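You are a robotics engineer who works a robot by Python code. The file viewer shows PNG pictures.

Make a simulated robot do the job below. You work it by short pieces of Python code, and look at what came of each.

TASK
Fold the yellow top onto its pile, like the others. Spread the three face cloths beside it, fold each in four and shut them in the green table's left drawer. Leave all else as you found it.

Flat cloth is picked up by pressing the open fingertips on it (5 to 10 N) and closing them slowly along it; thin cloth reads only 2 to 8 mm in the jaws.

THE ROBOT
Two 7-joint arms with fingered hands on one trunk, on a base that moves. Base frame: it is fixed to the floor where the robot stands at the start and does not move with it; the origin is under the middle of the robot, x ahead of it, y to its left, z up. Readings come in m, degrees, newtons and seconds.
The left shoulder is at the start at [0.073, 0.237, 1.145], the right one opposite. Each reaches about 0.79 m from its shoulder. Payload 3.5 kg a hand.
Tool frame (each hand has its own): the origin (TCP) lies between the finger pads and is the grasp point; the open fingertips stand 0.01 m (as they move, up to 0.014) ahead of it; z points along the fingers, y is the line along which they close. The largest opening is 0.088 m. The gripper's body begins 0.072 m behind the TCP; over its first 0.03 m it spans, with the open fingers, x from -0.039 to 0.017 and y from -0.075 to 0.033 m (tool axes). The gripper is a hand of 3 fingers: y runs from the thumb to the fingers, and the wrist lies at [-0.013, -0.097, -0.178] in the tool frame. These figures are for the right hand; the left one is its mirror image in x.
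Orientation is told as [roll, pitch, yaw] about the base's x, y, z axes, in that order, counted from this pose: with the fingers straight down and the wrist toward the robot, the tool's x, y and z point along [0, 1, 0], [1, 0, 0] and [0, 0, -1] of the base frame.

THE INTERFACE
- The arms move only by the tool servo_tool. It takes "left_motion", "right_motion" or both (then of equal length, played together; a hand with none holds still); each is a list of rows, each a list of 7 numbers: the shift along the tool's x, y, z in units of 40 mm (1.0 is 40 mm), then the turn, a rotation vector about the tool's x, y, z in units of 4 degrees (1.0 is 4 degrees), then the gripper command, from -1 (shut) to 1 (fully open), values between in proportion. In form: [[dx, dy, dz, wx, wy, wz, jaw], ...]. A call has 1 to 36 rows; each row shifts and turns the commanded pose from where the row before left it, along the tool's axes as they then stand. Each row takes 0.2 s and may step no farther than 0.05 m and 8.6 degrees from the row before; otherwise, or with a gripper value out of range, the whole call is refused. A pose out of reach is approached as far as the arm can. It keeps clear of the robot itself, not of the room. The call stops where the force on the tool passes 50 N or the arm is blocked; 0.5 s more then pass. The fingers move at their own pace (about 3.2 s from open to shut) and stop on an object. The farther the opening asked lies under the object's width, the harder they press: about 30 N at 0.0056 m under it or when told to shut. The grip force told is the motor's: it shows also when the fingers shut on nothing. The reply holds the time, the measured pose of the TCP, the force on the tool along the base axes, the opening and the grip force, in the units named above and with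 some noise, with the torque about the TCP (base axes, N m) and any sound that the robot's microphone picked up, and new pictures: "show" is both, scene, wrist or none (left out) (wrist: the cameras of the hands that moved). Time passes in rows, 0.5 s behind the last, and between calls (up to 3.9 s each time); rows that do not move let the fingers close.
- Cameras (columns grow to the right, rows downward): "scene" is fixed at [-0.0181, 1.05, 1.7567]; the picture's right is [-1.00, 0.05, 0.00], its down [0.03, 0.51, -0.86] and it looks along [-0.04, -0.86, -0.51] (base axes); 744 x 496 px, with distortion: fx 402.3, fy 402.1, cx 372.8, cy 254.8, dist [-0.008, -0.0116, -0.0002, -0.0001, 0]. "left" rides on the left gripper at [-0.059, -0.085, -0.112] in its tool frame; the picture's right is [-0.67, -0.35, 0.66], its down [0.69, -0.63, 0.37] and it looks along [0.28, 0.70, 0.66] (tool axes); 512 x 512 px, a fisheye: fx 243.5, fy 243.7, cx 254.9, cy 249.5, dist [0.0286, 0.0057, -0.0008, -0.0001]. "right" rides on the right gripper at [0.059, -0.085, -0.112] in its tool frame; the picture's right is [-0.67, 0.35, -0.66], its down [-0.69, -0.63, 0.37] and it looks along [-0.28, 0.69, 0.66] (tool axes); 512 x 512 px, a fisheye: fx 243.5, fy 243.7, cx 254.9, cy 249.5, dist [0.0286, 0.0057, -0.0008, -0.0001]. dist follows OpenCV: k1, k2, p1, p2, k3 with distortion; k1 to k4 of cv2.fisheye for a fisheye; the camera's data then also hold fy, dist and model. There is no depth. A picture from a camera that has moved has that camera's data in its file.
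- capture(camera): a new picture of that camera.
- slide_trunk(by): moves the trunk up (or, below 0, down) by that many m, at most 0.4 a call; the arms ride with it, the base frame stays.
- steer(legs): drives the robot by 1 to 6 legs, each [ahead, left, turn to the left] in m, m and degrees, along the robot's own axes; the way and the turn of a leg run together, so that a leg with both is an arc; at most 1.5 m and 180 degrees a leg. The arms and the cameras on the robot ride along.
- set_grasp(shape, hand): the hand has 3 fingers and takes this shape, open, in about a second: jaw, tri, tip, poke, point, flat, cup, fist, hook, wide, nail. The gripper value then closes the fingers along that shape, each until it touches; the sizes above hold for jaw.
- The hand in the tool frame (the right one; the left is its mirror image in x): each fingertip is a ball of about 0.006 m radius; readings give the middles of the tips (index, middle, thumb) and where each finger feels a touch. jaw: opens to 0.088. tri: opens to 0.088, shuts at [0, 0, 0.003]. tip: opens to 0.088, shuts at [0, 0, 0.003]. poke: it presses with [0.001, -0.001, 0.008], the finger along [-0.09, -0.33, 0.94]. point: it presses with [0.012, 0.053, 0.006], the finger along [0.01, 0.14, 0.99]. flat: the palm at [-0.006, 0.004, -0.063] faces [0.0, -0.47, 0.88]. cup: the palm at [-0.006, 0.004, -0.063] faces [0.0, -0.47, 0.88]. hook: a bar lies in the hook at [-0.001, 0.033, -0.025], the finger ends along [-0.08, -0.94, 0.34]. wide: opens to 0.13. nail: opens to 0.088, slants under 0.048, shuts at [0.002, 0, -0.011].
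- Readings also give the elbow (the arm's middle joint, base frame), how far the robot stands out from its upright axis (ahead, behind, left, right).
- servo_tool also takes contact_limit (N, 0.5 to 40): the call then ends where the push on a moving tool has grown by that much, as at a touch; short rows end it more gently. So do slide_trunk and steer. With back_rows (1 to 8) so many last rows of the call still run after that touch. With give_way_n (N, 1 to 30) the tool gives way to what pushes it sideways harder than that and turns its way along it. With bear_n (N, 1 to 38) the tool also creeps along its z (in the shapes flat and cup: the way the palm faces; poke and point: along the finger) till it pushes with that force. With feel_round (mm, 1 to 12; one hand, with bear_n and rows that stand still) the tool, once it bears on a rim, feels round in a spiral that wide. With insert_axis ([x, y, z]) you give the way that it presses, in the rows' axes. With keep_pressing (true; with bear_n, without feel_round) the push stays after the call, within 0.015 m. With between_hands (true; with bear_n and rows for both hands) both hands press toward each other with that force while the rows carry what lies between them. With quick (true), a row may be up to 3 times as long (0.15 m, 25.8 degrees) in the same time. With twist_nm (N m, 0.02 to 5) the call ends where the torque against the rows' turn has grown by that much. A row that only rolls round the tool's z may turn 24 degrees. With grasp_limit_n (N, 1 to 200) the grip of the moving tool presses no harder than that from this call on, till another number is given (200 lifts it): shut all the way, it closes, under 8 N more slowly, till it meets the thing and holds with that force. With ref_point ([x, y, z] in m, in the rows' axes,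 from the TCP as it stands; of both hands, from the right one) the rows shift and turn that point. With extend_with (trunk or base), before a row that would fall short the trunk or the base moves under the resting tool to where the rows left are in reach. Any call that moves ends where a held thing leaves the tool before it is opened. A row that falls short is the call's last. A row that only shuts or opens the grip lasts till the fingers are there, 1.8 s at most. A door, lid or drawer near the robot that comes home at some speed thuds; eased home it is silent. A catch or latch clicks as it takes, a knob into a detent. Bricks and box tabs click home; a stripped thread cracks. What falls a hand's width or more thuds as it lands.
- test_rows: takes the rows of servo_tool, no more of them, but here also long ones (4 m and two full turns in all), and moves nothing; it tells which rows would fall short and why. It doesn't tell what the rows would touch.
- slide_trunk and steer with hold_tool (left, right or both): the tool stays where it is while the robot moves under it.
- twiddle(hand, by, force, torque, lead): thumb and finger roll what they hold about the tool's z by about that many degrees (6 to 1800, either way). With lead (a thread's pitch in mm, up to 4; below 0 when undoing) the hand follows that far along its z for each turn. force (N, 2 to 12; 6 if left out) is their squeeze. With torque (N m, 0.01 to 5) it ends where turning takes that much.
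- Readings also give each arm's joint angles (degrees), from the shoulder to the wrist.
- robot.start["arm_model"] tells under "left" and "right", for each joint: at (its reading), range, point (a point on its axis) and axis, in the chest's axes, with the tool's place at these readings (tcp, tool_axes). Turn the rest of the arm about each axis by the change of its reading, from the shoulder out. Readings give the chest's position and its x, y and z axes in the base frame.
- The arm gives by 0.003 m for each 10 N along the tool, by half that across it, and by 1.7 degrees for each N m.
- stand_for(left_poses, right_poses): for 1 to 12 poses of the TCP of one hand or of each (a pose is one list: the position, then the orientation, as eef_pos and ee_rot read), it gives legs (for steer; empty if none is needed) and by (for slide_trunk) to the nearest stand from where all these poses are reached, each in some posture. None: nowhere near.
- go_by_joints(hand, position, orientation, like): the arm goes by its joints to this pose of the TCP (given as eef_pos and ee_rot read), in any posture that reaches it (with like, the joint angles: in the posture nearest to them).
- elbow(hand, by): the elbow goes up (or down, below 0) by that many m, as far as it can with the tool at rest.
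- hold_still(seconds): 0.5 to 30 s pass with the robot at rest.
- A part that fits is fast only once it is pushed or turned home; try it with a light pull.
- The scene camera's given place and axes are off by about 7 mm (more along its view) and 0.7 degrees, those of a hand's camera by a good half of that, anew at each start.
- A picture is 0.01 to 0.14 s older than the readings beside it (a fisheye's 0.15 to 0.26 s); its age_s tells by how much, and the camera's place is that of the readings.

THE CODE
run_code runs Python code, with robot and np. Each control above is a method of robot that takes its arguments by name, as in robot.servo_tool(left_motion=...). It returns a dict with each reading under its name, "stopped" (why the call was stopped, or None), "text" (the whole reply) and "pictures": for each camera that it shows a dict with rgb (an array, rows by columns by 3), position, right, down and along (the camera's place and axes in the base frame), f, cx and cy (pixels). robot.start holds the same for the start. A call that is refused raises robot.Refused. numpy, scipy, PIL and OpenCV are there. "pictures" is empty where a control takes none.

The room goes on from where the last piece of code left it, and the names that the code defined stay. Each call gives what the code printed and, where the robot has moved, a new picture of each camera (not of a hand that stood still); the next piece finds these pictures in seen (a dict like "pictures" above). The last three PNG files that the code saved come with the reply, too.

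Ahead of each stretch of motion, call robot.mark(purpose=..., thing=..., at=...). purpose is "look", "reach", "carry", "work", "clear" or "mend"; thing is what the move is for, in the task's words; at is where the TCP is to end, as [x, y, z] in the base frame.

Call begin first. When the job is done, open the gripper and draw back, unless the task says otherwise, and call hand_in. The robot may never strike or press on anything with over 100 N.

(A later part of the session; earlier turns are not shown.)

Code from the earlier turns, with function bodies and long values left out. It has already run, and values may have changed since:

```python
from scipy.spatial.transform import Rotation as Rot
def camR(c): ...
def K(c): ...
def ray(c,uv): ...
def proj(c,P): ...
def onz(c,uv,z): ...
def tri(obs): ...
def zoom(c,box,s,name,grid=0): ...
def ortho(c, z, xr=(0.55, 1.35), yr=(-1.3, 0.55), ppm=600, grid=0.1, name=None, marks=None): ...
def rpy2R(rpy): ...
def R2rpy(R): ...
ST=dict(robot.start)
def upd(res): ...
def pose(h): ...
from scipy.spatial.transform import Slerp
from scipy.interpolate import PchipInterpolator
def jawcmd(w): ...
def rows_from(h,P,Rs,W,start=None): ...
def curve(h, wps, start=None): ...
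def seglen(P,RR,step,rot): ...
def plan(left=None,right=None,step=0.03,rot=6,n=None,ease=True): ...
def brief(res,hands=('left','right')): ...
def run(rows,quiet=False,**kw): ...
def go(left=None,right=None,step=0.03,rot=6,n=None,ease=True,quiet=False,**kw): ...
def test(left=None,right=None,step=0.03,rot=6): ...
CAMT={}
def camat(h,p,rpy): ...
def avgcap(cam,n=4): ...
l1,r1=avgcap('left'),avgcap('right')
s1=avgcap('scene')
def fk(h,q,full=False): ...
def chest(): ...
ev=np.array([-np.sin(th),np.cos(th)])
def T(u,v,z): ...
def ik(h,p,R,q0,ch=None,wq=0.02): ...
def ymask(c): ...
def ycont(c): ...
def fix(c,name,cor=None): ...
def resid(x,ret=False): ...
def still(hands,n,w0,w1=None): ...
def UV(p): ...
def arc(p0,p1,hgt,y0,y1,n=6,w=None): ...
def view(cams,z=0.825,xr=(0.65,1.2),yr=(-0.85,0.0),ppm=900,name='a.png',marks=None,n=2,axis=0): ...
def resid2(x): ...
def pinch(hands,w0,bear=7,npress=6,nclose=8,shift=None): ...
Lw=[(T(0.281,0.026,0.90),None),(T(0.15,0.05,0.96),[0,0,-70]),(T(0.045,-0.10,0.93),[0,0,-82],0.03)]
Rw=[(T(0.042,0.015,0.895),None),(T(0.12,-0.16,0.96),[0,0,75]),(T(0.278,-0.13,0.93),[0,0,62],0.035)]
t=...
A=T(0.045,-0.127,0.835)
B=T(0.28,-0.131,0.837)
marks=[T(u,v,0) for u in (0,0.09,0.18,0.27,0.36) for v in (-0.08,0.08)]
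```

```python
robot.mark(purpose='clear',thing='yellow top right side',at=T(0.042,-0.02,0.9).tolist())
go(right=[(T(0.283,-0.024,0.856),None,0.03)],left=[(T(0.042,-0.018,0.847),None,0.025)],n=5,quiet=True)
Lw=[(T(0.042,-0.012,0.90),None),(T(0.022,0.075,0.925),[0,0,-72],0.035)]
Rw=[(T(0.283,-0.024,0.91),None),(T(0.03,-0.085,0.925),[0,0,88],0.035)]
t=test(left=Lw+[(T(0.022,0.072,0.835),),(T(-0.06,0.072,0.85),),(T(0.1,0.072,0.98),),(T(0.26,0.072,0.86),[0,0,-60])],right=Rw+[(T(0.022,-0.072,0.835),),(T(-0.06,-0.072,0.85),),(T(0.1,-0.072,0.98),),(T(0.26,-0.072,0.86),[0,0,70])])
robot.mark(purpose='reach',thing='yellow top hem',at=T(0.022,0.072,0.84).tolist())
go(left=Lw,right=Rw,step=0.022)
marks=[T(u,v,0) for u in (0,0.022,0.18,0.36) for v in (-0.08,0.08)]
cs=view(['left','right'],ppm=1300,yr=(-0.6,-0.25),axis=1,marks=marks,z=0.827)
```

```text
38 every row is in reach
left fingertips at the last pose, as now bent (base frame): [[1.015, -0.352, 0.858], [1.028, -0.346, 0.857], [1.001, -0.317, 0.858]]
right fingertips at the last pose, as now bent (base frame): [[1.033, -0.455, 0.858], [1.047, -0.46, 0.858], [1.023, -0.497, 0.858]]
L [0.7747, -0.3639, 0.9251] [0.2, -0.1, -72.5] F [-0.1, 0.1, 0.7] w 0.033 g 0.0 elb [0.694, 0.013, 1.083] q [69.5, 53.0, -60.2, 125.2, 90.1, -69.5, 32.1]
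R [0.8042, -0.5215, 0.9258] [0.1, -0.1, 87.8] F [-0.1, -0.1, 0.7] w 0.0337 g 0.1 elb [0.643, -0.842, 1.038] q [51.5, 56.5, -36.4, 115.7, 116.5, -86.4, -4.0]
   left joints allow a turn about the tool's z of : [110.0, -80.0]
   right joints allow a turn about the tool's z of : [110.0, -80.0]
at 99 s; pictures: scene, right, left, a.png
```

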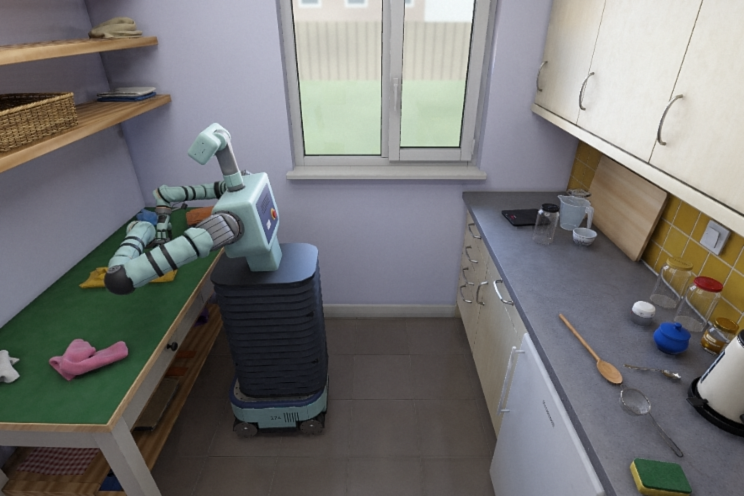

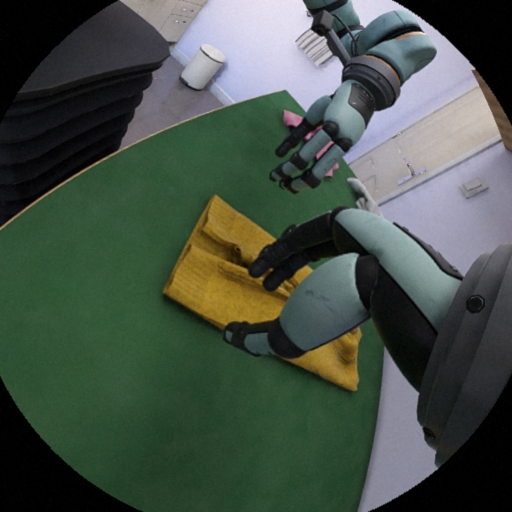

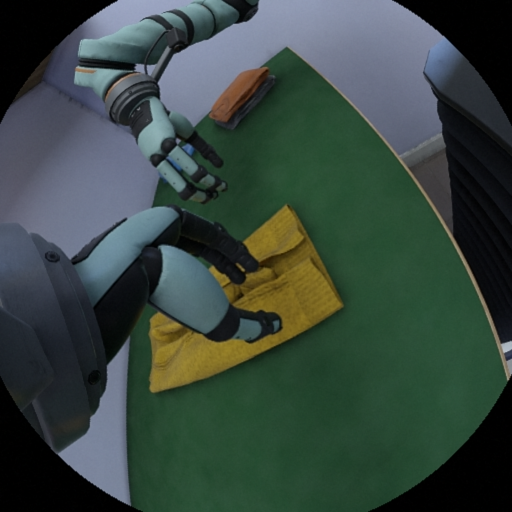

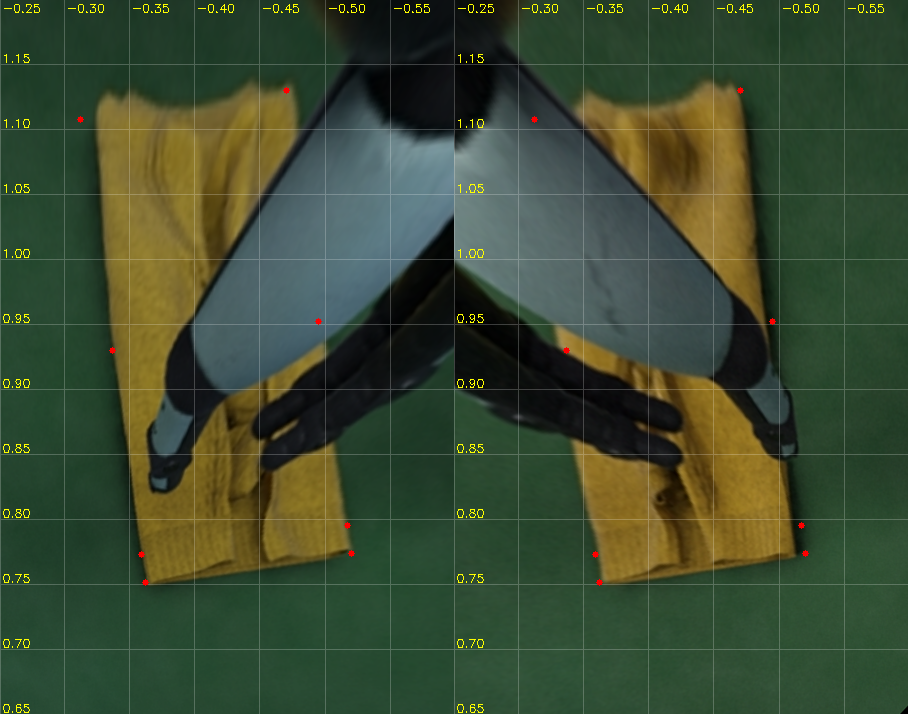

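```python
go(left=[(T(0.02,0.069,0.835),[0,0,-76])],right=[(T(0.02,-0.066,0.835),[0,0,90])],step=0.018,quiet=True)
res=pinch(['left','right'],0.034,bear=8,npress=6)
robot.mark(purpose='work',thing='yellow top half fold',at=T(0.25,0.069,0.86).tolist())
res=go(left=[(T(-0.005,0.07,0.853),),(T(-0.065,0.07,0.86),)],right=[(T(-0.005,-0.067,0.853),),(T(-0.065,-0.067,0.86),)],step=0.015)
marks=[T(u,v,0) for u in (-0.085,0.1,0.275) for v in (-0.08,0.08)]
cs=view(['left','right','scene'],ppm=1100,xr=(0.62,1.15),yr=(-0.6,-0.25),axis=1,marks=marks,z=0.83)
```

```text
pressed [('left', 0.8346, 7.5), ('right', 0.8347, 9.2)]
L [0.7722, -0.3695, 0.8336] [-0.2, -0.2, -75.9] F [-1.7, 0.5, 9.5] w 0.0037 g 30.2 elb [0.675, 0.002, 1.02] q [58.3, 46.8, -63.9, 117.4, 79.7, -63.1, 19.8]
R [0.7917, -0.5015, 0.8339] [-0.1, -0.3, 90.1] F [1.4, 2.2, 8.7] w 0.0071 g 29.8 elb [0.622, -0.82, 0.978] q [42.0, 47.9, -40.1, 111.4, 103.6, -81.9, -13.2]
   left_mean force : [-0.74, -0.93, 7.47]
   right_mean force : [0.91, 1.74, 7.51]
   left joints allow a turn about the tool's z of : [250.0, -110.0]
   right joints allow a turn about the tool's z of : [140.0, -230.0]
L [0.6891, -0.3814, 0.8564] [-0.1, 0.0, -75.8] F [0.8, 0.7, 1.1] w 0.0024 g 30.5 elb [0.672, 0.003, 1.014] q [57.3, 46.5, -66.5, 134.8, 70.5, -73.1, 41.4]
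R [0.7082, -0.5184, 0.857] [0.1, -0.1, 90.1] F [0.7, 0.7, -0.2] w 0.0065 g 29.9 elb [0.581, -0.864, 0.996] q [34.7, 58.0, -38.5, 131.9, 100.4, -79.0, -3.1]
   left joints allow a turn about the tool's z of : [280.0, -60.0]
   right joints allow a turn about the tool's z of : [40.0, -240.0]
at 109 s; pictures: scene, right, left, a.png
```

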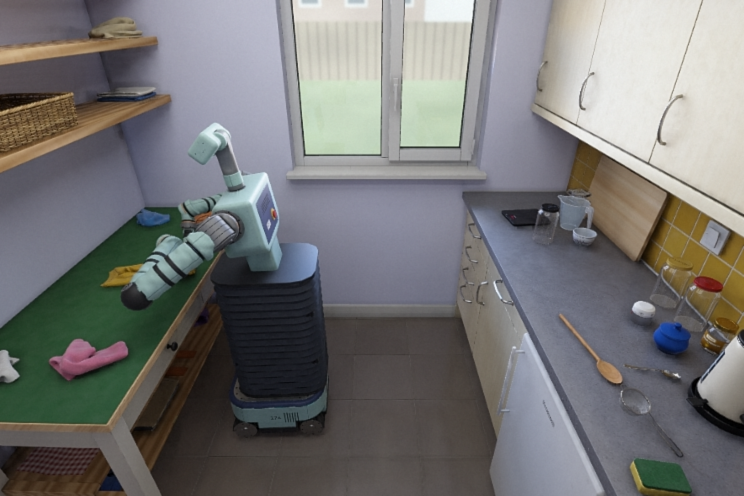

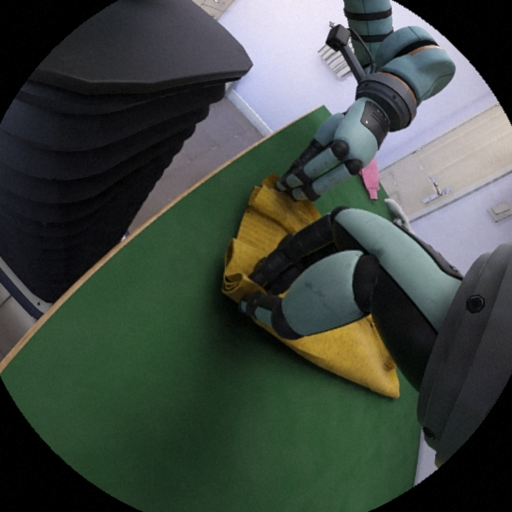

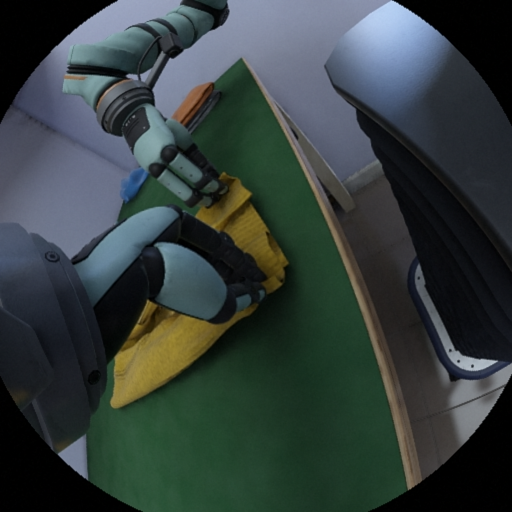

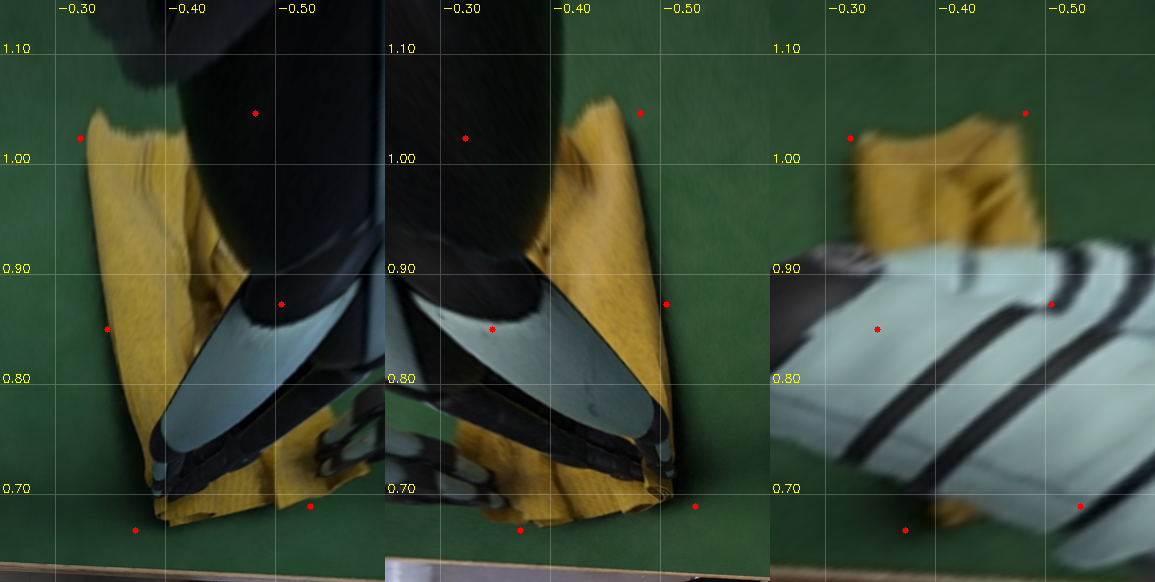

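```python
Lw=arc(pose('left')[0],T(0.258,0.068,0.866),0.115,[0,0,-76],[0,0,-64]); Rw=arc(pose('right')[0],T(0.258,-0.068,0.866),0.115,[0,0,90],[0,0,72])
t=test(left=Lw,right=Rw)
if 'every row' in t['text']:
    go(left=Lw,right=Rw,step=0.02)
    cs=view(['left','right','scene'],ppm=1300,xr=(0.75,1.12),yr=(-0.57,-0.27),axis=1,marks=marks,z=0.835)
```

```text
17 every row is in reach
left fingertips at the last pose, as now bent (base frame): [[1.008, -0.347, 0.863], [1.018, -0.338, 0.864], [1.008, -0.336, 0.866]]
right fingertips at the last pose, as now bent (base frame): [[1.027, -0.462, 0.865], [1.039, -0.466, 0.864], [1.027, -0.474, 0.866]]
L [1.0087, -0.3365, 0.8661] [0.0, -0.1, -64.1] F [-1.4, 1.4, 1.8] w 0.0024 g 30.1 elb [0.732, -0.087, 1.054] q [72.8, 31.7, -53.1, 60.8, 103.5, -68.0, -12.2]
R [1.0281, -0.471, 0.8668] [-0.3, -0.2, 72.3] F [0.8, -0.4, 2.0] w 0.0061 g 30.1 elb [0.738, -0.673, 1.049] q [73.2, 25.0, -40.2, 46.0, 105.8, -80.0, -28.4]
   left joints allow a turn about the tool's z of : [30.0, -130.0]
   right joints allow a turn about the tool's z of : [140.0, -10.0]
at 116 s; pictures: scene, right, left, a.png
```

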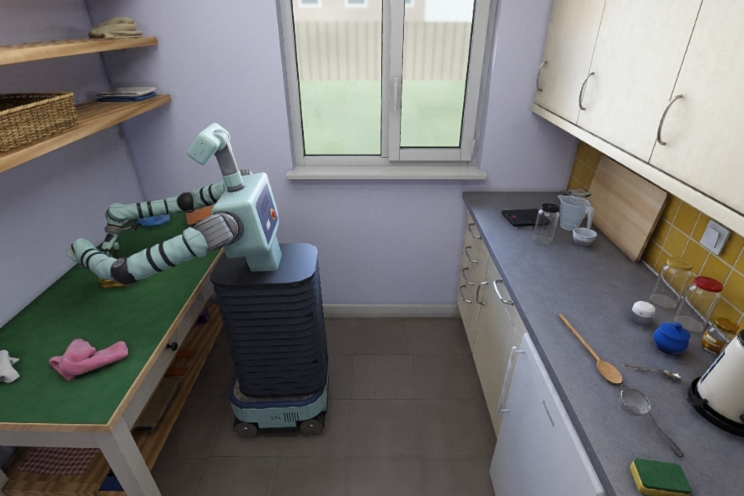

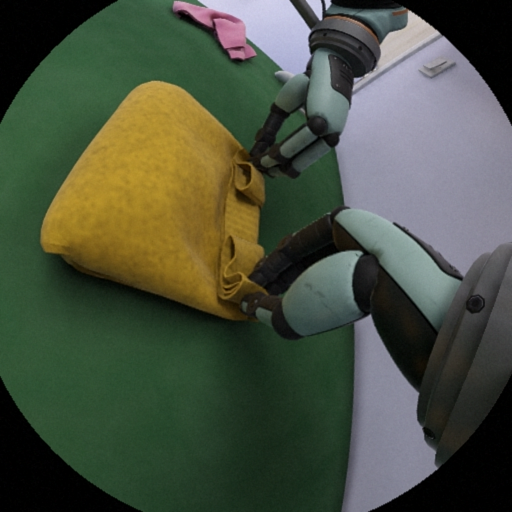

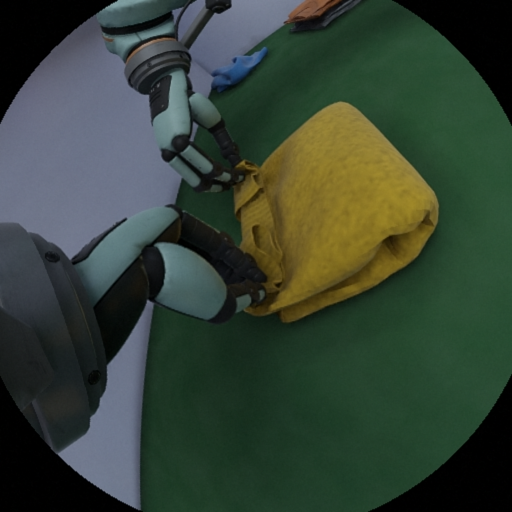

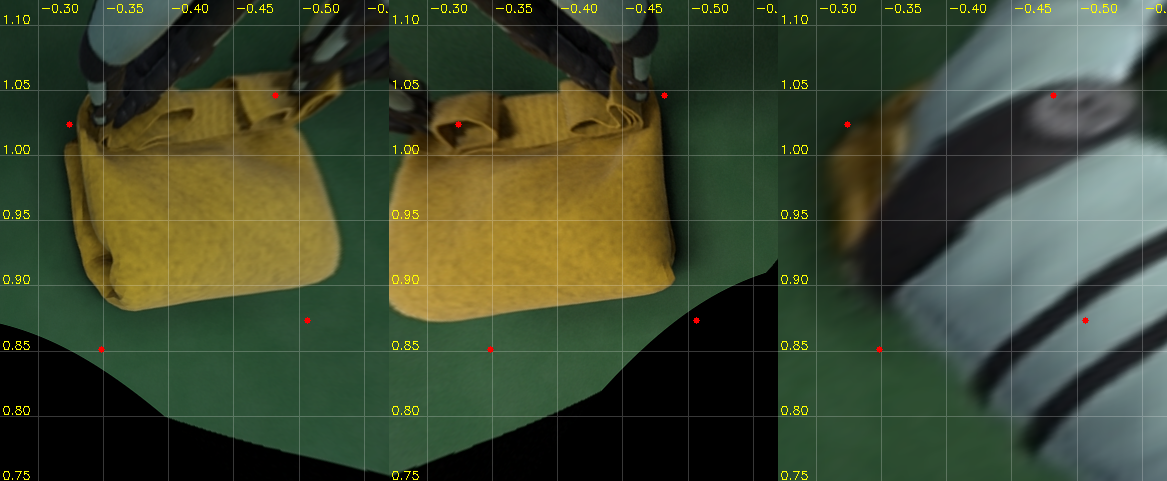

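```python
def lean(rpy,axis,deg): return Rot.from_rotvec(np.r_[axis[:2],0]/np.linalg.norm(axis[:2])*np.radians(deg)).as_matrix()@(rpy2R(rpy) if np.ndim(rpy)==1 else rpy)
def hw(sg,yaws):
    return [(T(0.235,sg*0.068,0.895),lean([0,0,yaws[0]],ev,10)),(T(0.185,sg*0.068,0.915),lean([0,0,yaws[1]],ev,30)),(T(0.205,sg*0.068,0.9),lean([0,0,yaws[1]],ev,30))]
Lw=hw(1,(-64,-62)); Rw=hw(-1,(72,70))
t=test(left=Lw,right=Rw,step=0.015)
if 'every row' in t['text']:
    go(left=Lw,right=Rw,step=0.015,rot=5)
```

```text
9 right hand would fall short: row 9 (row 9: the arm is stretched; short by 0.009 m and 0.0 degrees; the last pose is in reach with the trunk moved by -0.15 m; with extend_with the robot looks for a place from which the rows are in reach)
left fingertips at the last pose, as now bent (base frame): [[0.955, -0.356, 0.899], [0.963, -0.347, 0.894], [0.956, -0.345, 0.901]]
right fingertips at the last pose, as now bent (base frame): [[0.973, -0.47, 0.898], [0.983, -0.475, 0.892], [0.974, -0.483, 0.901]]
at 119 s; pictures: scene
```

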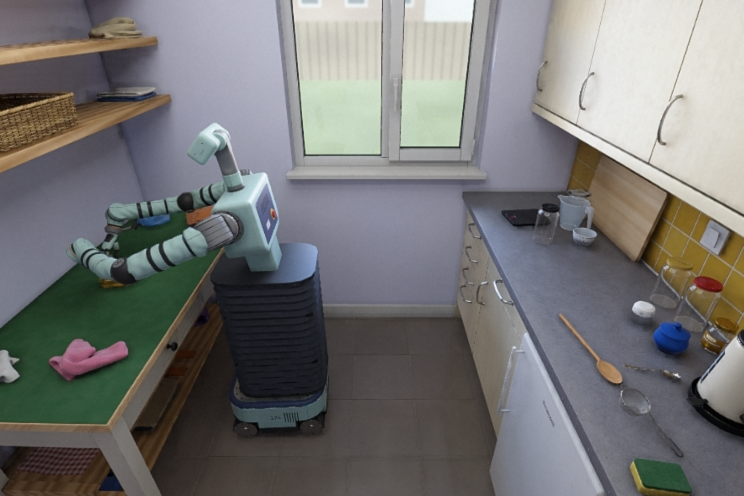

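```python
def hw(sg,yaws):
    return [(T(0.232,sg*0.068,0.895),lean([0,0,yaws[0]],ev,10)),(T(0.188,sg*0.068,0.915),lean([0,0,yaws[1]],ev,29))]
Lw=hw(1,(-64,-60)); Rw=hw(-1,(72,68))
go(left=Lw,right=Rw,step=0.015,rot=5);
```

```text
L [0.9406, -0.3482, 0.9147] [-27.2, 10.9, -62.5] F [-0.1, 0.8, -1.1] w 0.0024 g 29.5 elb [0.742, -0.096, 1.081] q [78.4, 31.7, -54.3, 57.1, 130.8, -92.7, 10.8]
R [0.9592, -0.482, 0.9154] [25.9, 14.3, 71.1] F [0.7, -0.9, -0.9] w 0.0061 g 30.2 elb [0.75, -0.659, 1.085] q [80.5, 25.0, -43.3, 39.7, 129.1, -112.6, 3.7]
   left joints allow a turn about the tool's z of : [30.0, -120.0]
   right joints allow a turn about the tool's z of : [130.0, -10.0]
at 121 s; pictures: scene, right, left
```

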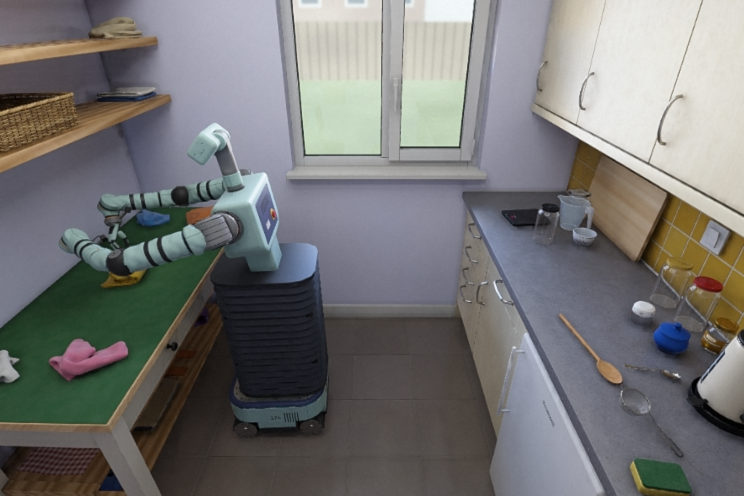

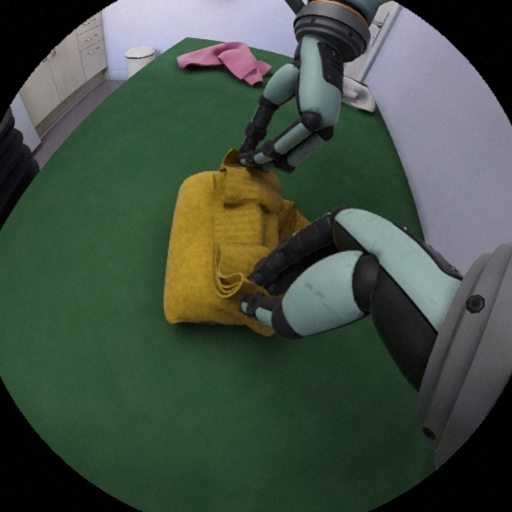

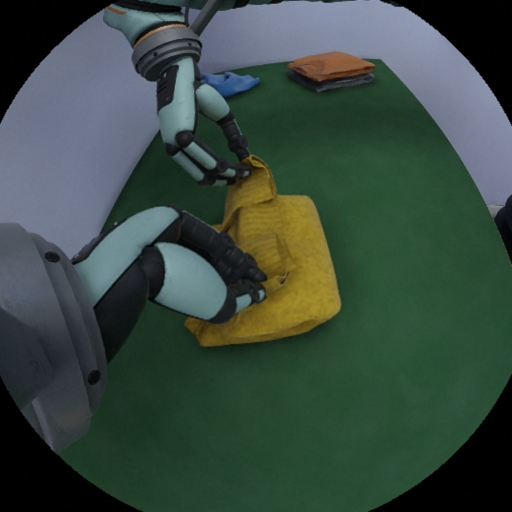

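```python
robot.mark(purpose='mend',thing='yellow top half fold',at=T(0.2,0.068,0.89).tolist())
def hw(sg,y):
    o=lambda d:lean([0,0,y],ev,d)
    return [(T(0.14,sg*0.068,0.97),o(35)),(T(0.08,sg*0.068,0.985),o(45)),(T(0.085,sg*0.068,0.97),o(45)),(T(0.15,sg*0.068,0.955),o(38)),(T(0.192,sg*0.068,0.915),o(28))]
Lw=hw(1,-60); Rw=hw(-1,68)
t=test(left=Lw,right=Rw,step=0.016)
if 'every row' in t['text']:
    go(left=Lw,right=Rw,step=0.016,rot=5)
    cs=view(['left','right'],ppm=1300,xr=(0.75,1.12),yr=(-0.57,-0.27),axis=1,marks=marks,z=0.835)
```

```text
20 every row is in reach
left fingertips at the last pose, as now bent (base frame): [[0.941, -0.358, 0.913], [0.95, -0.348, 0.909], [0.942, -0.346, 0.916]]
right fingertips at the last pose, as now bent (base frame): [[0.96, -0.472, 0.913], [0.97, -0.477, 0.906], [0.96, -0.485, 0.915]]
L [0.9431, -0.3465, 0.9151] [-26.2, 9.8, -62.2] F [-0.4, 0.3, 1.8] w 0.0 g 29.9 elb [0.741, -0.093, 1.078] q [77.7, 32.1, -53.1, 58.2, 129.2, -91.9, 10.2]
R [0.9619, -0.4818, 0.9149] [24.5, 13.6, 71.0] F [0.3, -0.5, -0.1] w 0.0061 g 30.2 elb [0.749, -0.662, 1.085] q [80.3, 25.6, -43.9, 40.9, 128.4, -110.8, 2.4]
   left joints allow a turn about the tool's z of : [20.0, -120.0]
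   right joints allow a turn about the tool's z of : [130.0, -10.0]
at 127 s; pictures: scene, a.png
```

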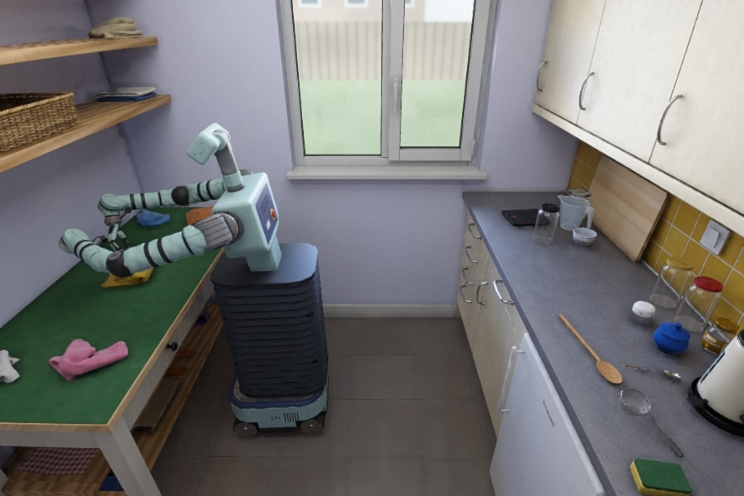

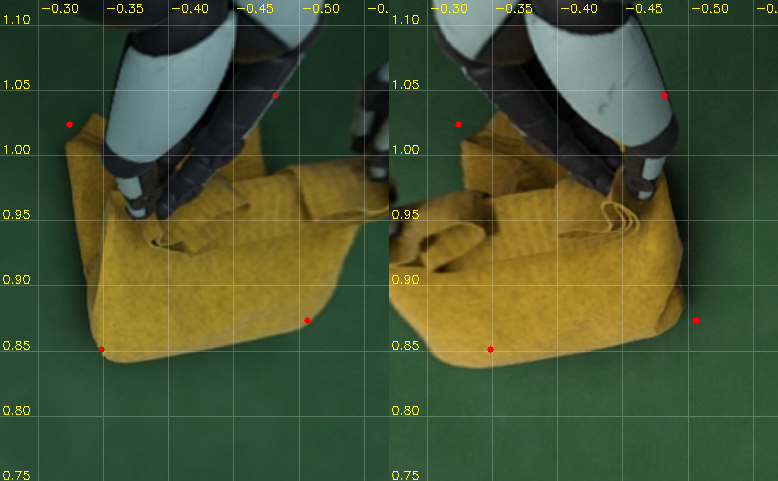

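```python
o=lambda y,d:lean([0,0,y],ev,d)
go(left=[(T(0.217,0.068,0.897),o(-60,18))],right=[(T(0.217,-0.068,0.897),o(68,18))],step=0.012,quiet=True)
robot.mark(purpose='clear',thing='yellow top',at=T(0.2,0.12,0.96).tolist())
go(left=[(T(0.224,0.068,0.897),o(-60,15),0.035)],right=[(T(0.224,-0.068,0.897),o(68,15),0.035)],n=5,quiet=True)
go(left=[(T(0.235,0.078,0.935),o(-58,8)),([0.86,-0.2,1.0],[0,0,-50],0.04)],right=[(T(0.235,-0.078,0.935),o(70,8)),(T(0.1,-0.07,0.98),[0,0,110],0.06)],step=0.022)
cs=view(['left','right'],ppm=1300,xr=(0.75,1.12),yr=(-0.57,-0.27),axis=1,marks=marks,z=0.835)
```

```text
L [0.8598, -0.1989, 0.9995] [0.2, -0.3, -50.4] F [-0.9, 0.4, 1.8] w 0.0388 g 0.0 elb [0.613, 0.097, 1.145] q [64.3, 77.3, -44.9, 117.5, 108.6, -69.9, 23.8]
R [0.8712, -0.496, 0.979] [0.0, 0.2, 110.1] F [1.2, 0.9, 1.5] w 0.0595 g 0.1 elb [0.712, -0.765, 1.063] q [68.0, 42.5, -36.2, 88.5, 137.9, -112.5, -18.3]
   left joints allow a turn about the tool's z of : [80.0, -100.0]
   right joints allow a turn about the tool's z of : [150.0, -30.0]
at 137 s; pictures: scene, right, left, a.png
```

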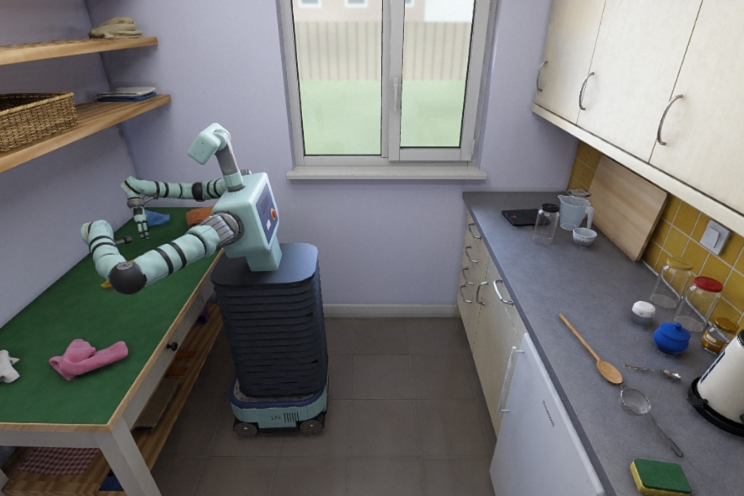

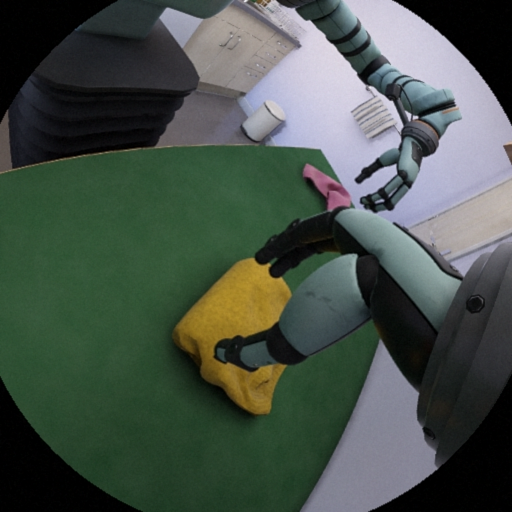

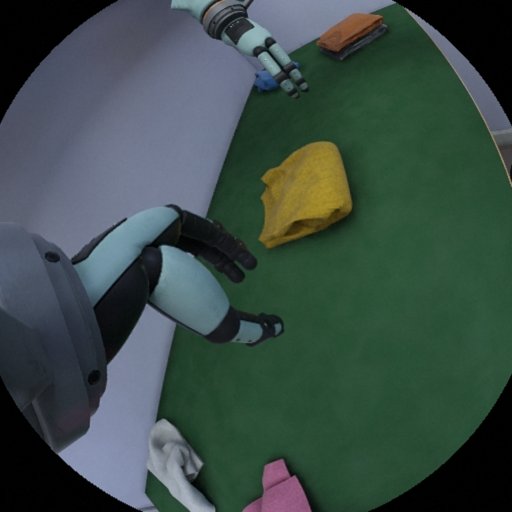

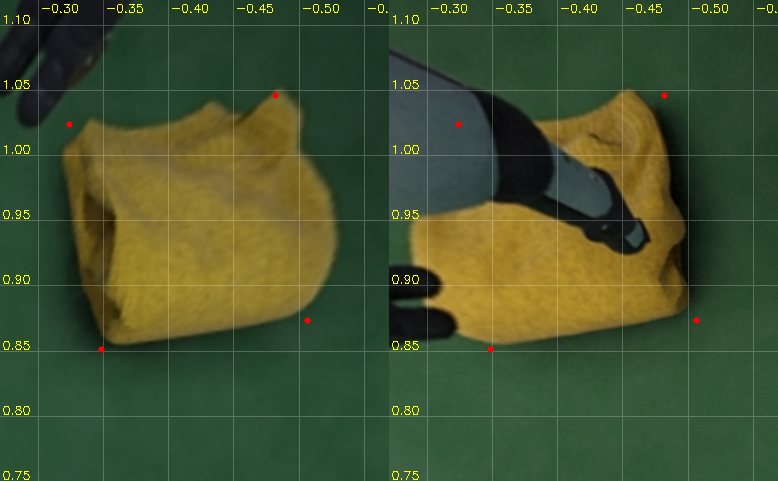

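```python
lc,rc=fix(avgcap('left',4),'left'),fix(avgcap('right',4),'right')
zoom(lc,(245,125,365,260),6,'a.png',10); zoom(rc,(160,240,310,425),5,'b.png',10)
r1f=fix(r1,'right'); sf=fix(s1,'scene')
zoom(lc,(305,0,400,70),9,'c.png',10)
```

```text
at 137 s; pictures: a.png, b.png, c.png
```

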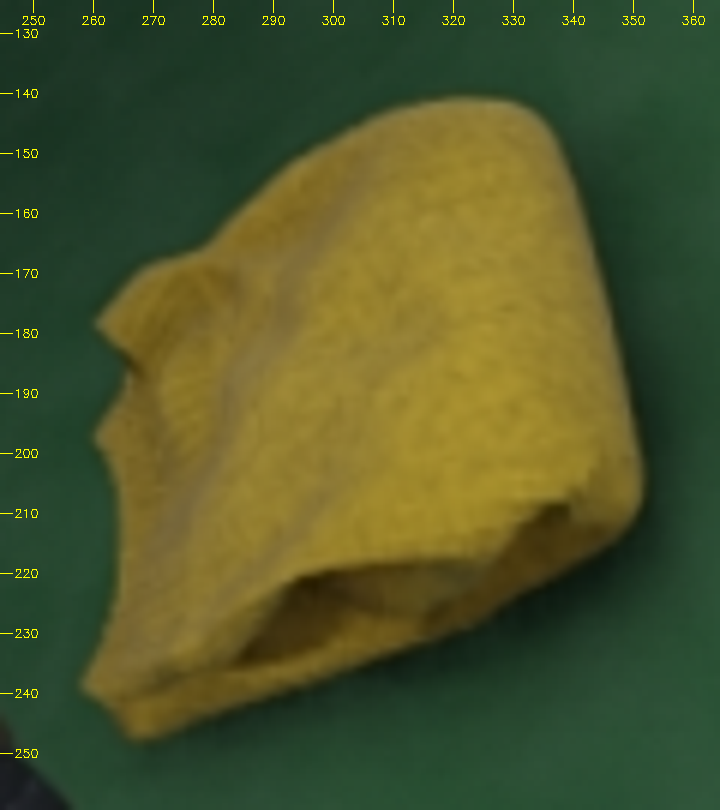

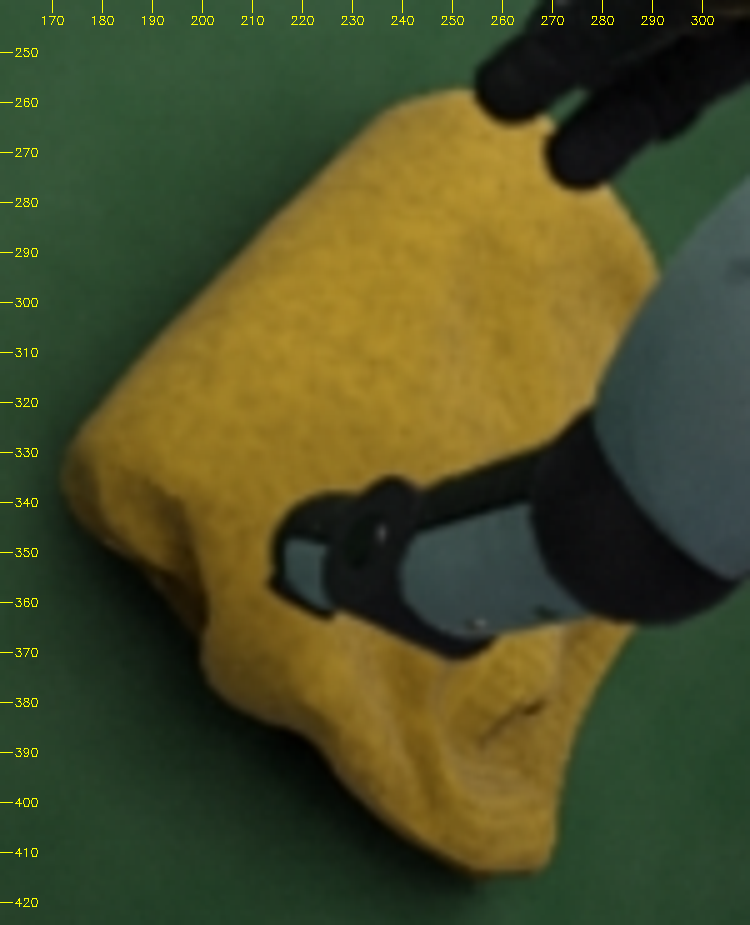

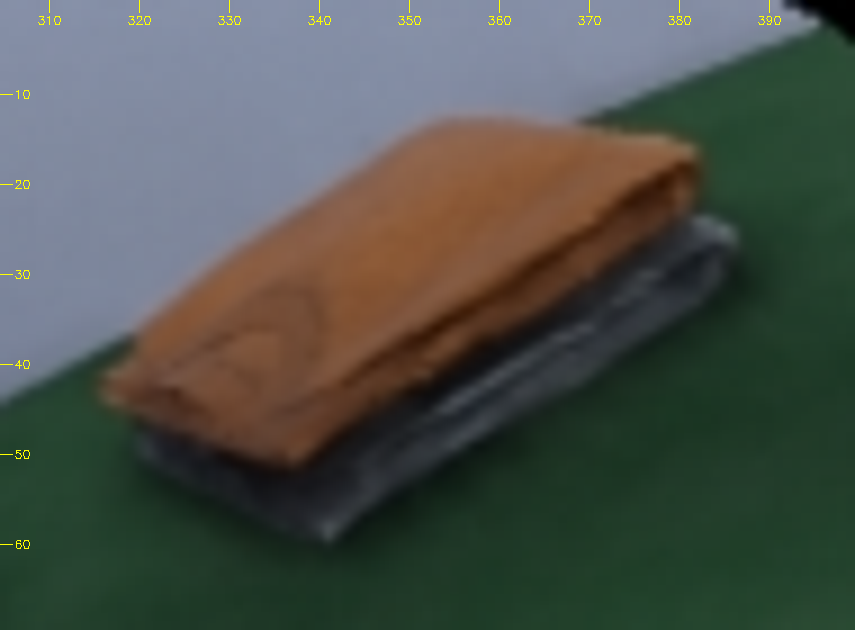

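```python
PC=[]
for a,b,c in (((200,305),(337,51),(188,224.5)),((218,405),(381,17),(221,216)),((285,386),(353,13),(217,205)),((272,307),(316,43),(185.5,212))):
    p,e=tri([(r1f,a),(lc,b),(sf,c)]); PC.append(p); print(p,e)
PC=np.array(PC); print('centre',PC.mean(0),[np.linalg.norm(PC[i]-PC[i-1]).round(3) for i in range(4)])
ax=(PC[0]+PC[3]-PC[1]-PC[2])/2; print('axis',np.degrees(np.arctan2(ax[1],ax[0])))
print('grey',tri([(r1f,(192,305)),(lc,(341,59)),(sf,(188,229))]))
print('packet corners',tri([(lc,(260,179)),(rc,(268,413))]),tri([(lc,(333,143)),(rc,(174,333))]))
# yaw range of the right hand at the crease
q=np.array(ST['right_joint angles'])
for yaw in (110,130,150,165,180,190):
    q,e,el=ik('right',[0.885,-0.425,0.84],rpy2R([0,0,yaw]),q); print(yaw,q.round(),round(e,3),el.round(2))
```

```text
[ 0.8416 -0.8437  0.8495] [0.0007 0.0014 0.0013]
[ 0.6898 -0.916   0.8603] [0.0038 0.0022 0.0027]
[ 0.752  -1.0644  0.8608] [0.0053 0.0035 0.0031]
[ 0.9096 -1.0088  0.8456] [0.0014 0.0018 0.0029]
centre [ 0.7983 -0.9582  0.8541] [np.float64(0.179), np.float64(0.168), np.float64(0.161), np.float64(0.168)]
axis 22.46543741959562
grey (array([ 0.8443, -0.8387,  0.826 ]), array([0.0009, 0.0011, 0.0018]))
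packet corners (array([ 1.0363, -0.4657,  0.8511]), array([0.001, 0.001])) (array([ 0.8816, -0.4974,  0.8401]), array([0.001, 0.001]))
110 [  60.   24.  -39.   72.  116. -102.  -34.] 0.0 [ 0.71 -0.69  0.99]
130 [  67.   21.  -43.   60.  128. -115.  -49.] 0.0 [ 0.72 -0.66  1.01]
150 [  74.   16.  -48.   47.  138. -128.  -62.] 0.0 [ 0.74 -0.62  1.04]
165 [  79.   11.  -53.   37.  144. -138.  -72.] 0.0 [ 0.74 -0.59  1.06]
180 [  84.    6.  -58.   27.  147. -147.  -83.] 0.0 [ 0.74 -0.55  1.07]
190 [  86.    2.  -60.   22.  148. -151.  -90.] 0.0 [ 0.73 -0.53  1.07]
at 137 s; pictures: none, as the robot has not moved
```

```python
def ori(yaw,a=0,b=0): return rpy2R([0,0,yaw])@Rot.from_euler('XY',[a,b],degrees=True).as_matrix()
print('table end',onz(r1f,[(281,455),(297,380),(309,262)],0.822))
def trace(h,wps,q=None,ch=None,sub=3):
    q=np.array(ST[h+'_joint angles']) if q is None else q
    P,RR,W=curve(h,wps); cp,cR=ch or chest()
    for i in range(1,len(P)):
        sl=Slerp([0,1],Rot.from_matrix([RR[i-1],RR[i]]))
        for t in np.arange(1,sub+1)/sub:
            q,e,el=ik(h,P[i-1]+(P[i]-P[i-1])*t,sl(t).as_matrix(),q,ch)
        wr=P[i]+RR[i]@np.array([-0.013 if h=='right' else 0.013,-0.097,-0.178]); cam=P[i]+RR[i]@CAMT[h][0]
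        print(P[i].round(3),q.round(),'err',round(e,3),'elb',el.round(2),'wr',wr.round(2),'cam',cam.round(2))
    return q
pa=np.array([np.cos(np.radians(22.5)),np.sin(np.radians(22.5))]); pc=np.array([0.798,-0.958])
def PP(t,z,s_=0): return np.r_[pc+t*pa+s_*np.array([-pa[1],pa[0]]),z]
wps=[([0.87,-0.44,0.95],ori(150,25,-12)),([0.88,-0.425,0.855],ori(186,45,-18)),([0.93,-0.42,0.98],ori(180,25,-18)),([0.94,-0.45,1.07],ori(160,5,-18)),([0.92,-0.65,1.1],ori(95,-10,-18)),(PP(0.07,1.08),ori(30,-25,-18)),(PP(0.0,0.98),ori(22,-30,-18)),(PP(-0.07,0.9),ori(22,-35,-18))]
trace('right',wps); test(right=wps);
```

```text
table end [[ 0.5931 -1.1297  0.822 ]
 [ 0.7736 -1.147   0.822 ]
 [ 1.122  -1.1545  0.822 ]]
[ 0.87 -0.44  0.95] [  84.   40.  -62.   94.  127. -103.  -54.] err 0.0 elb [ 0.74 -0.72  1.12] wr [ 0.87 -0.47  1.15] cam [ 0.86 -0.53  1.07]
[ 0.88  -0.425  0.855] [ 71.  39. -66. 100.  97. -89. -99.] err 0.0 elb [ 0.72 -0.74  1.05] wr [ 0.83 -0.47  1.05] cam [ 0.89 -0.52  0.98]
[ 0.93 -0.42  0.98] [  89.   32.  -59.   69.  139. -117.  -94.] err 0.0 elb [ 0.76 -0.67  1.13] wr [ 0.94 -0.46  1.18] cam [ 0.97 -0.51  1.1 ]
[ 0.94 -0.45  1.07] [  95.   28.  -45.   45.  164. -147.  -60.] err 0.022 elb [ 0.76 -0.65  1.17] wr [ 1.   -0.52  1.25] cam [ 0.98 -0.56  1.17]
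[ 0.92 -0.65  1.1 ] [  62.   61.  -15.   85.  144. -108.  -30.] err 0.0 elb [ 0.66 -0.85  1.1 ] wr [ 0.89 -0.78  1.25] cam [ 0.84 -0.76  1.17]
[ 0.863 -0.931  1.08 ] [ 10.  65.  39.  97. 108. -81. -14.] err 0.0 elb [ 0.48 -0.91  1.03] wr [ 0.7  -0.97  1.2 ] cam [ 0.72 -0.91  1.12]
[ 0.798 -0.958  0.98 ] [ -3.  43.  50. 106. 100. -75. -25.] err 0.0 elb [ 0.41 -0.86  0.93] wr [ 0.62 -0.98  1.08] cam [ 0.65 -0.92  1.01]
[ 0.733 -0.985  0.9  ] [ -5.  28.  59.  99. 111. -81. -46.] err 0.0 elb [ 0.38 -0.8   0.89] wr [ 0.55 -1.01  0.99] cam [ 0.59 -0.95  0.92]
63 every row is in reach
right fingertips at the last pose, as now bent (base frame): [[0.913, -0.766, 1.101], [0.924, -0.773, 1.106], [0.886, -0.83, 1.082]]
at 137 s; pictures: scene
```

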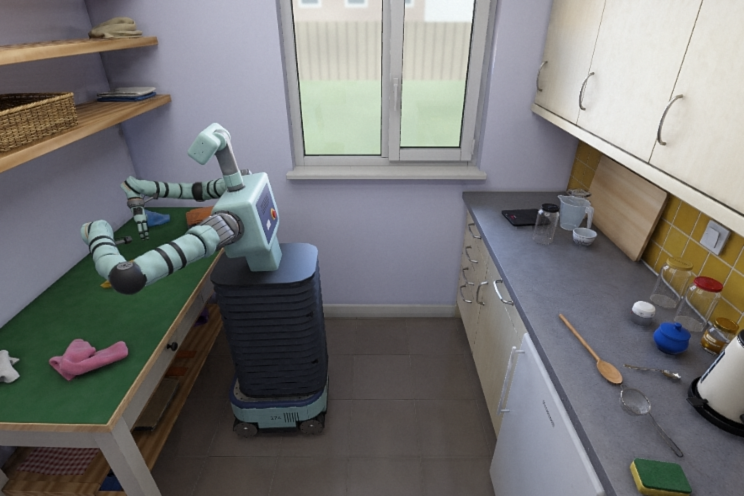

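```python
def test(left=None,right=None,sub=3):
    rows={}
    for h,w in (('left',left),('right',right)):
        if not w: continue
        P,RR,W=curve(h,w); n=min(36,sub*(len(P)-1)); t=np.arange(len(P)); u=np.linspace(0,len(P)-1,n+1)[1:]
        rows[h]=(P,RR,W,n)
    n=max(v[3] for v in rows.values()); a={}
    for h,(P,RR,W,_) in rows.items():
        t=np.arange(len(P)); u=np.linspace(0,len(P)-1,n+1)[1:]
        a[h+'_motion']=rows_from(h,PchipInterpolator(t,P)(u),Slerp(t,Rot.from_matrix(np.array(RR)))(u).as_matrix(),np.interp(u,t,W))
    r=robot.test_rows(**a); print(n,'rows:',[x for x in r['text'].split('\n') if 'fingertips at' not in x]); r['ok']='every row' in r['text']; return r
E=np.array([0.867,-0.423]); fd=np.array([np.cos(np.radians(9)),np.sin(np.radians(9))])
Rg_=ori(188,45,-18)
def tcp_for_fingers(d,z,w,R): return np.r_[E+d*fd,z]-R@np.array([-0.002,w/2+0.0055,0.003])
p0=tcp_for_fingers(-0.014,0.836,0.066,Rg_); print(p0, p0+Rg_@np.array([0,-0.039,0.003]))
robot.mark(purpose='reach',thing='folded yellow top',at=p0.tolist())
w=[([0.86,-0.445,0.945],ori(160,28,-12),0.066),(p0+[-0.004,0,0.03],Rg_),(p0,Rg_)]
if test(right=w)['ok']: go(right=w,step=0.02,rot=6.5)
lc=fix(avgcap('left',2),'left'); zoom(lc,(245,90,405,260),5,'a.png',10)
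```

```text
[ 0.879  -0.4244  0.8648] [ 0.9081 -0.4194  0.8904]
9 rows: ['every row is in reach']
R [0.8798, -0.4235, 0.8653] [-17.9, 45.1, -172.1] F [-1.0, 5.4, 3.4] w 0.0649 g 0.1 elb [0.666, -0.676, 0.934] q [49.2, 18.0, -31.3, 100.6, 95.5, -132.5, -93.8]
   right joints allow a turn about the tool's z of : [110.0, -200.0]
at 142 s; pictures: scene, right, a.png
```

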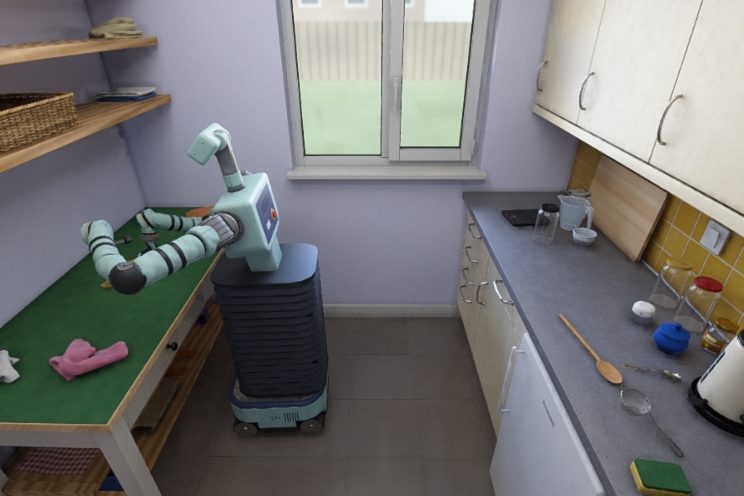

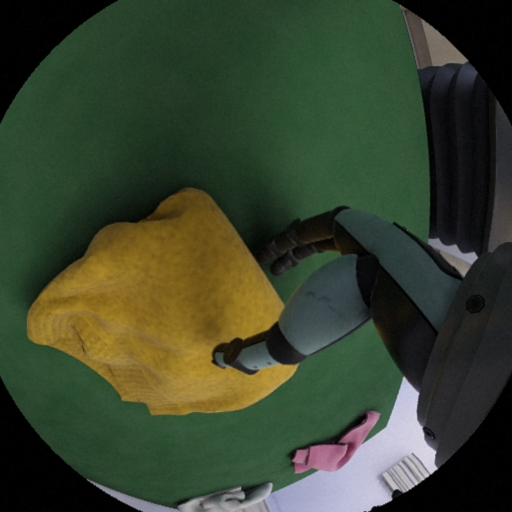

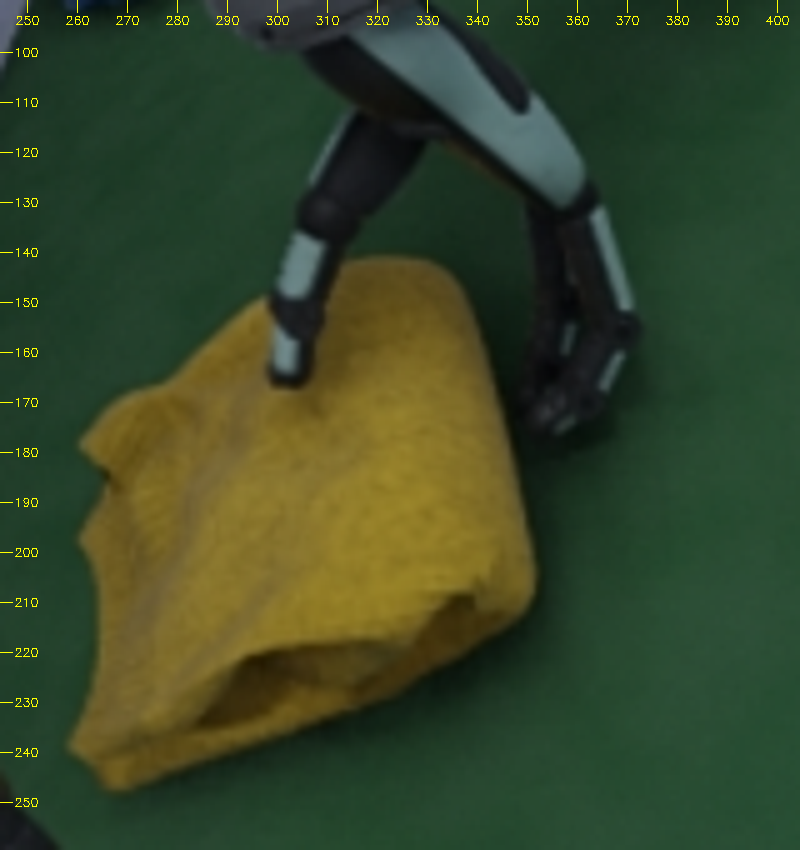

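```python
key=np.array([[0,-0.014,0.836,0.066],[4,-0.012,0.8302,0.05],[9,0.007,0.8298,0.03],[14,0.023,0.8303,0.01],[17,0.026,0.832,0.0]])
P=[];W=[]
for i in range(1,18):
    d,z,w=[np.interp(i,key[:,0],key[:,k]) for k in (1,2,3)]
    P.append(tcp_for_fingers(d,z,max(w,0.006),Rg_)); W.append(w)
rows={'right':rows_from('right',P+[P[-1]]*2,[Rg_]*19,W+[0,0])}
res=run(rows); print(res['right_fingertips'],res.get('right_touch'))
lc=fix(avgcap('left',2),'left'); zoom(lc,(245,90,405,260),5,'a.png',10)
```

```text
R [0.8965, -0.4215, 0.8393] [-18.2, 45.0, -172.0] F [-2.9, 4.5, 5.1] w 0.0061 g 16.3 elb [0.659, -0.662, 0.925] q [47.6, 14.7, -29.3, 94.1, 87.8, -127.7, -103.4]
   left_mean force : [-0.78, -0.32, 1.71]
   right_mean force : [-2.52, 4.33, 5.0]
   right joints allow a turn about the tool's z of : [110.0, -200.0]
[[0.0063, 0.0082, 0.0027], [-0.01, 0.0083, 0.0019], [0.0, -0.004, 0.0017]] None
at 147 s; pictures: scene, right, a.png
```

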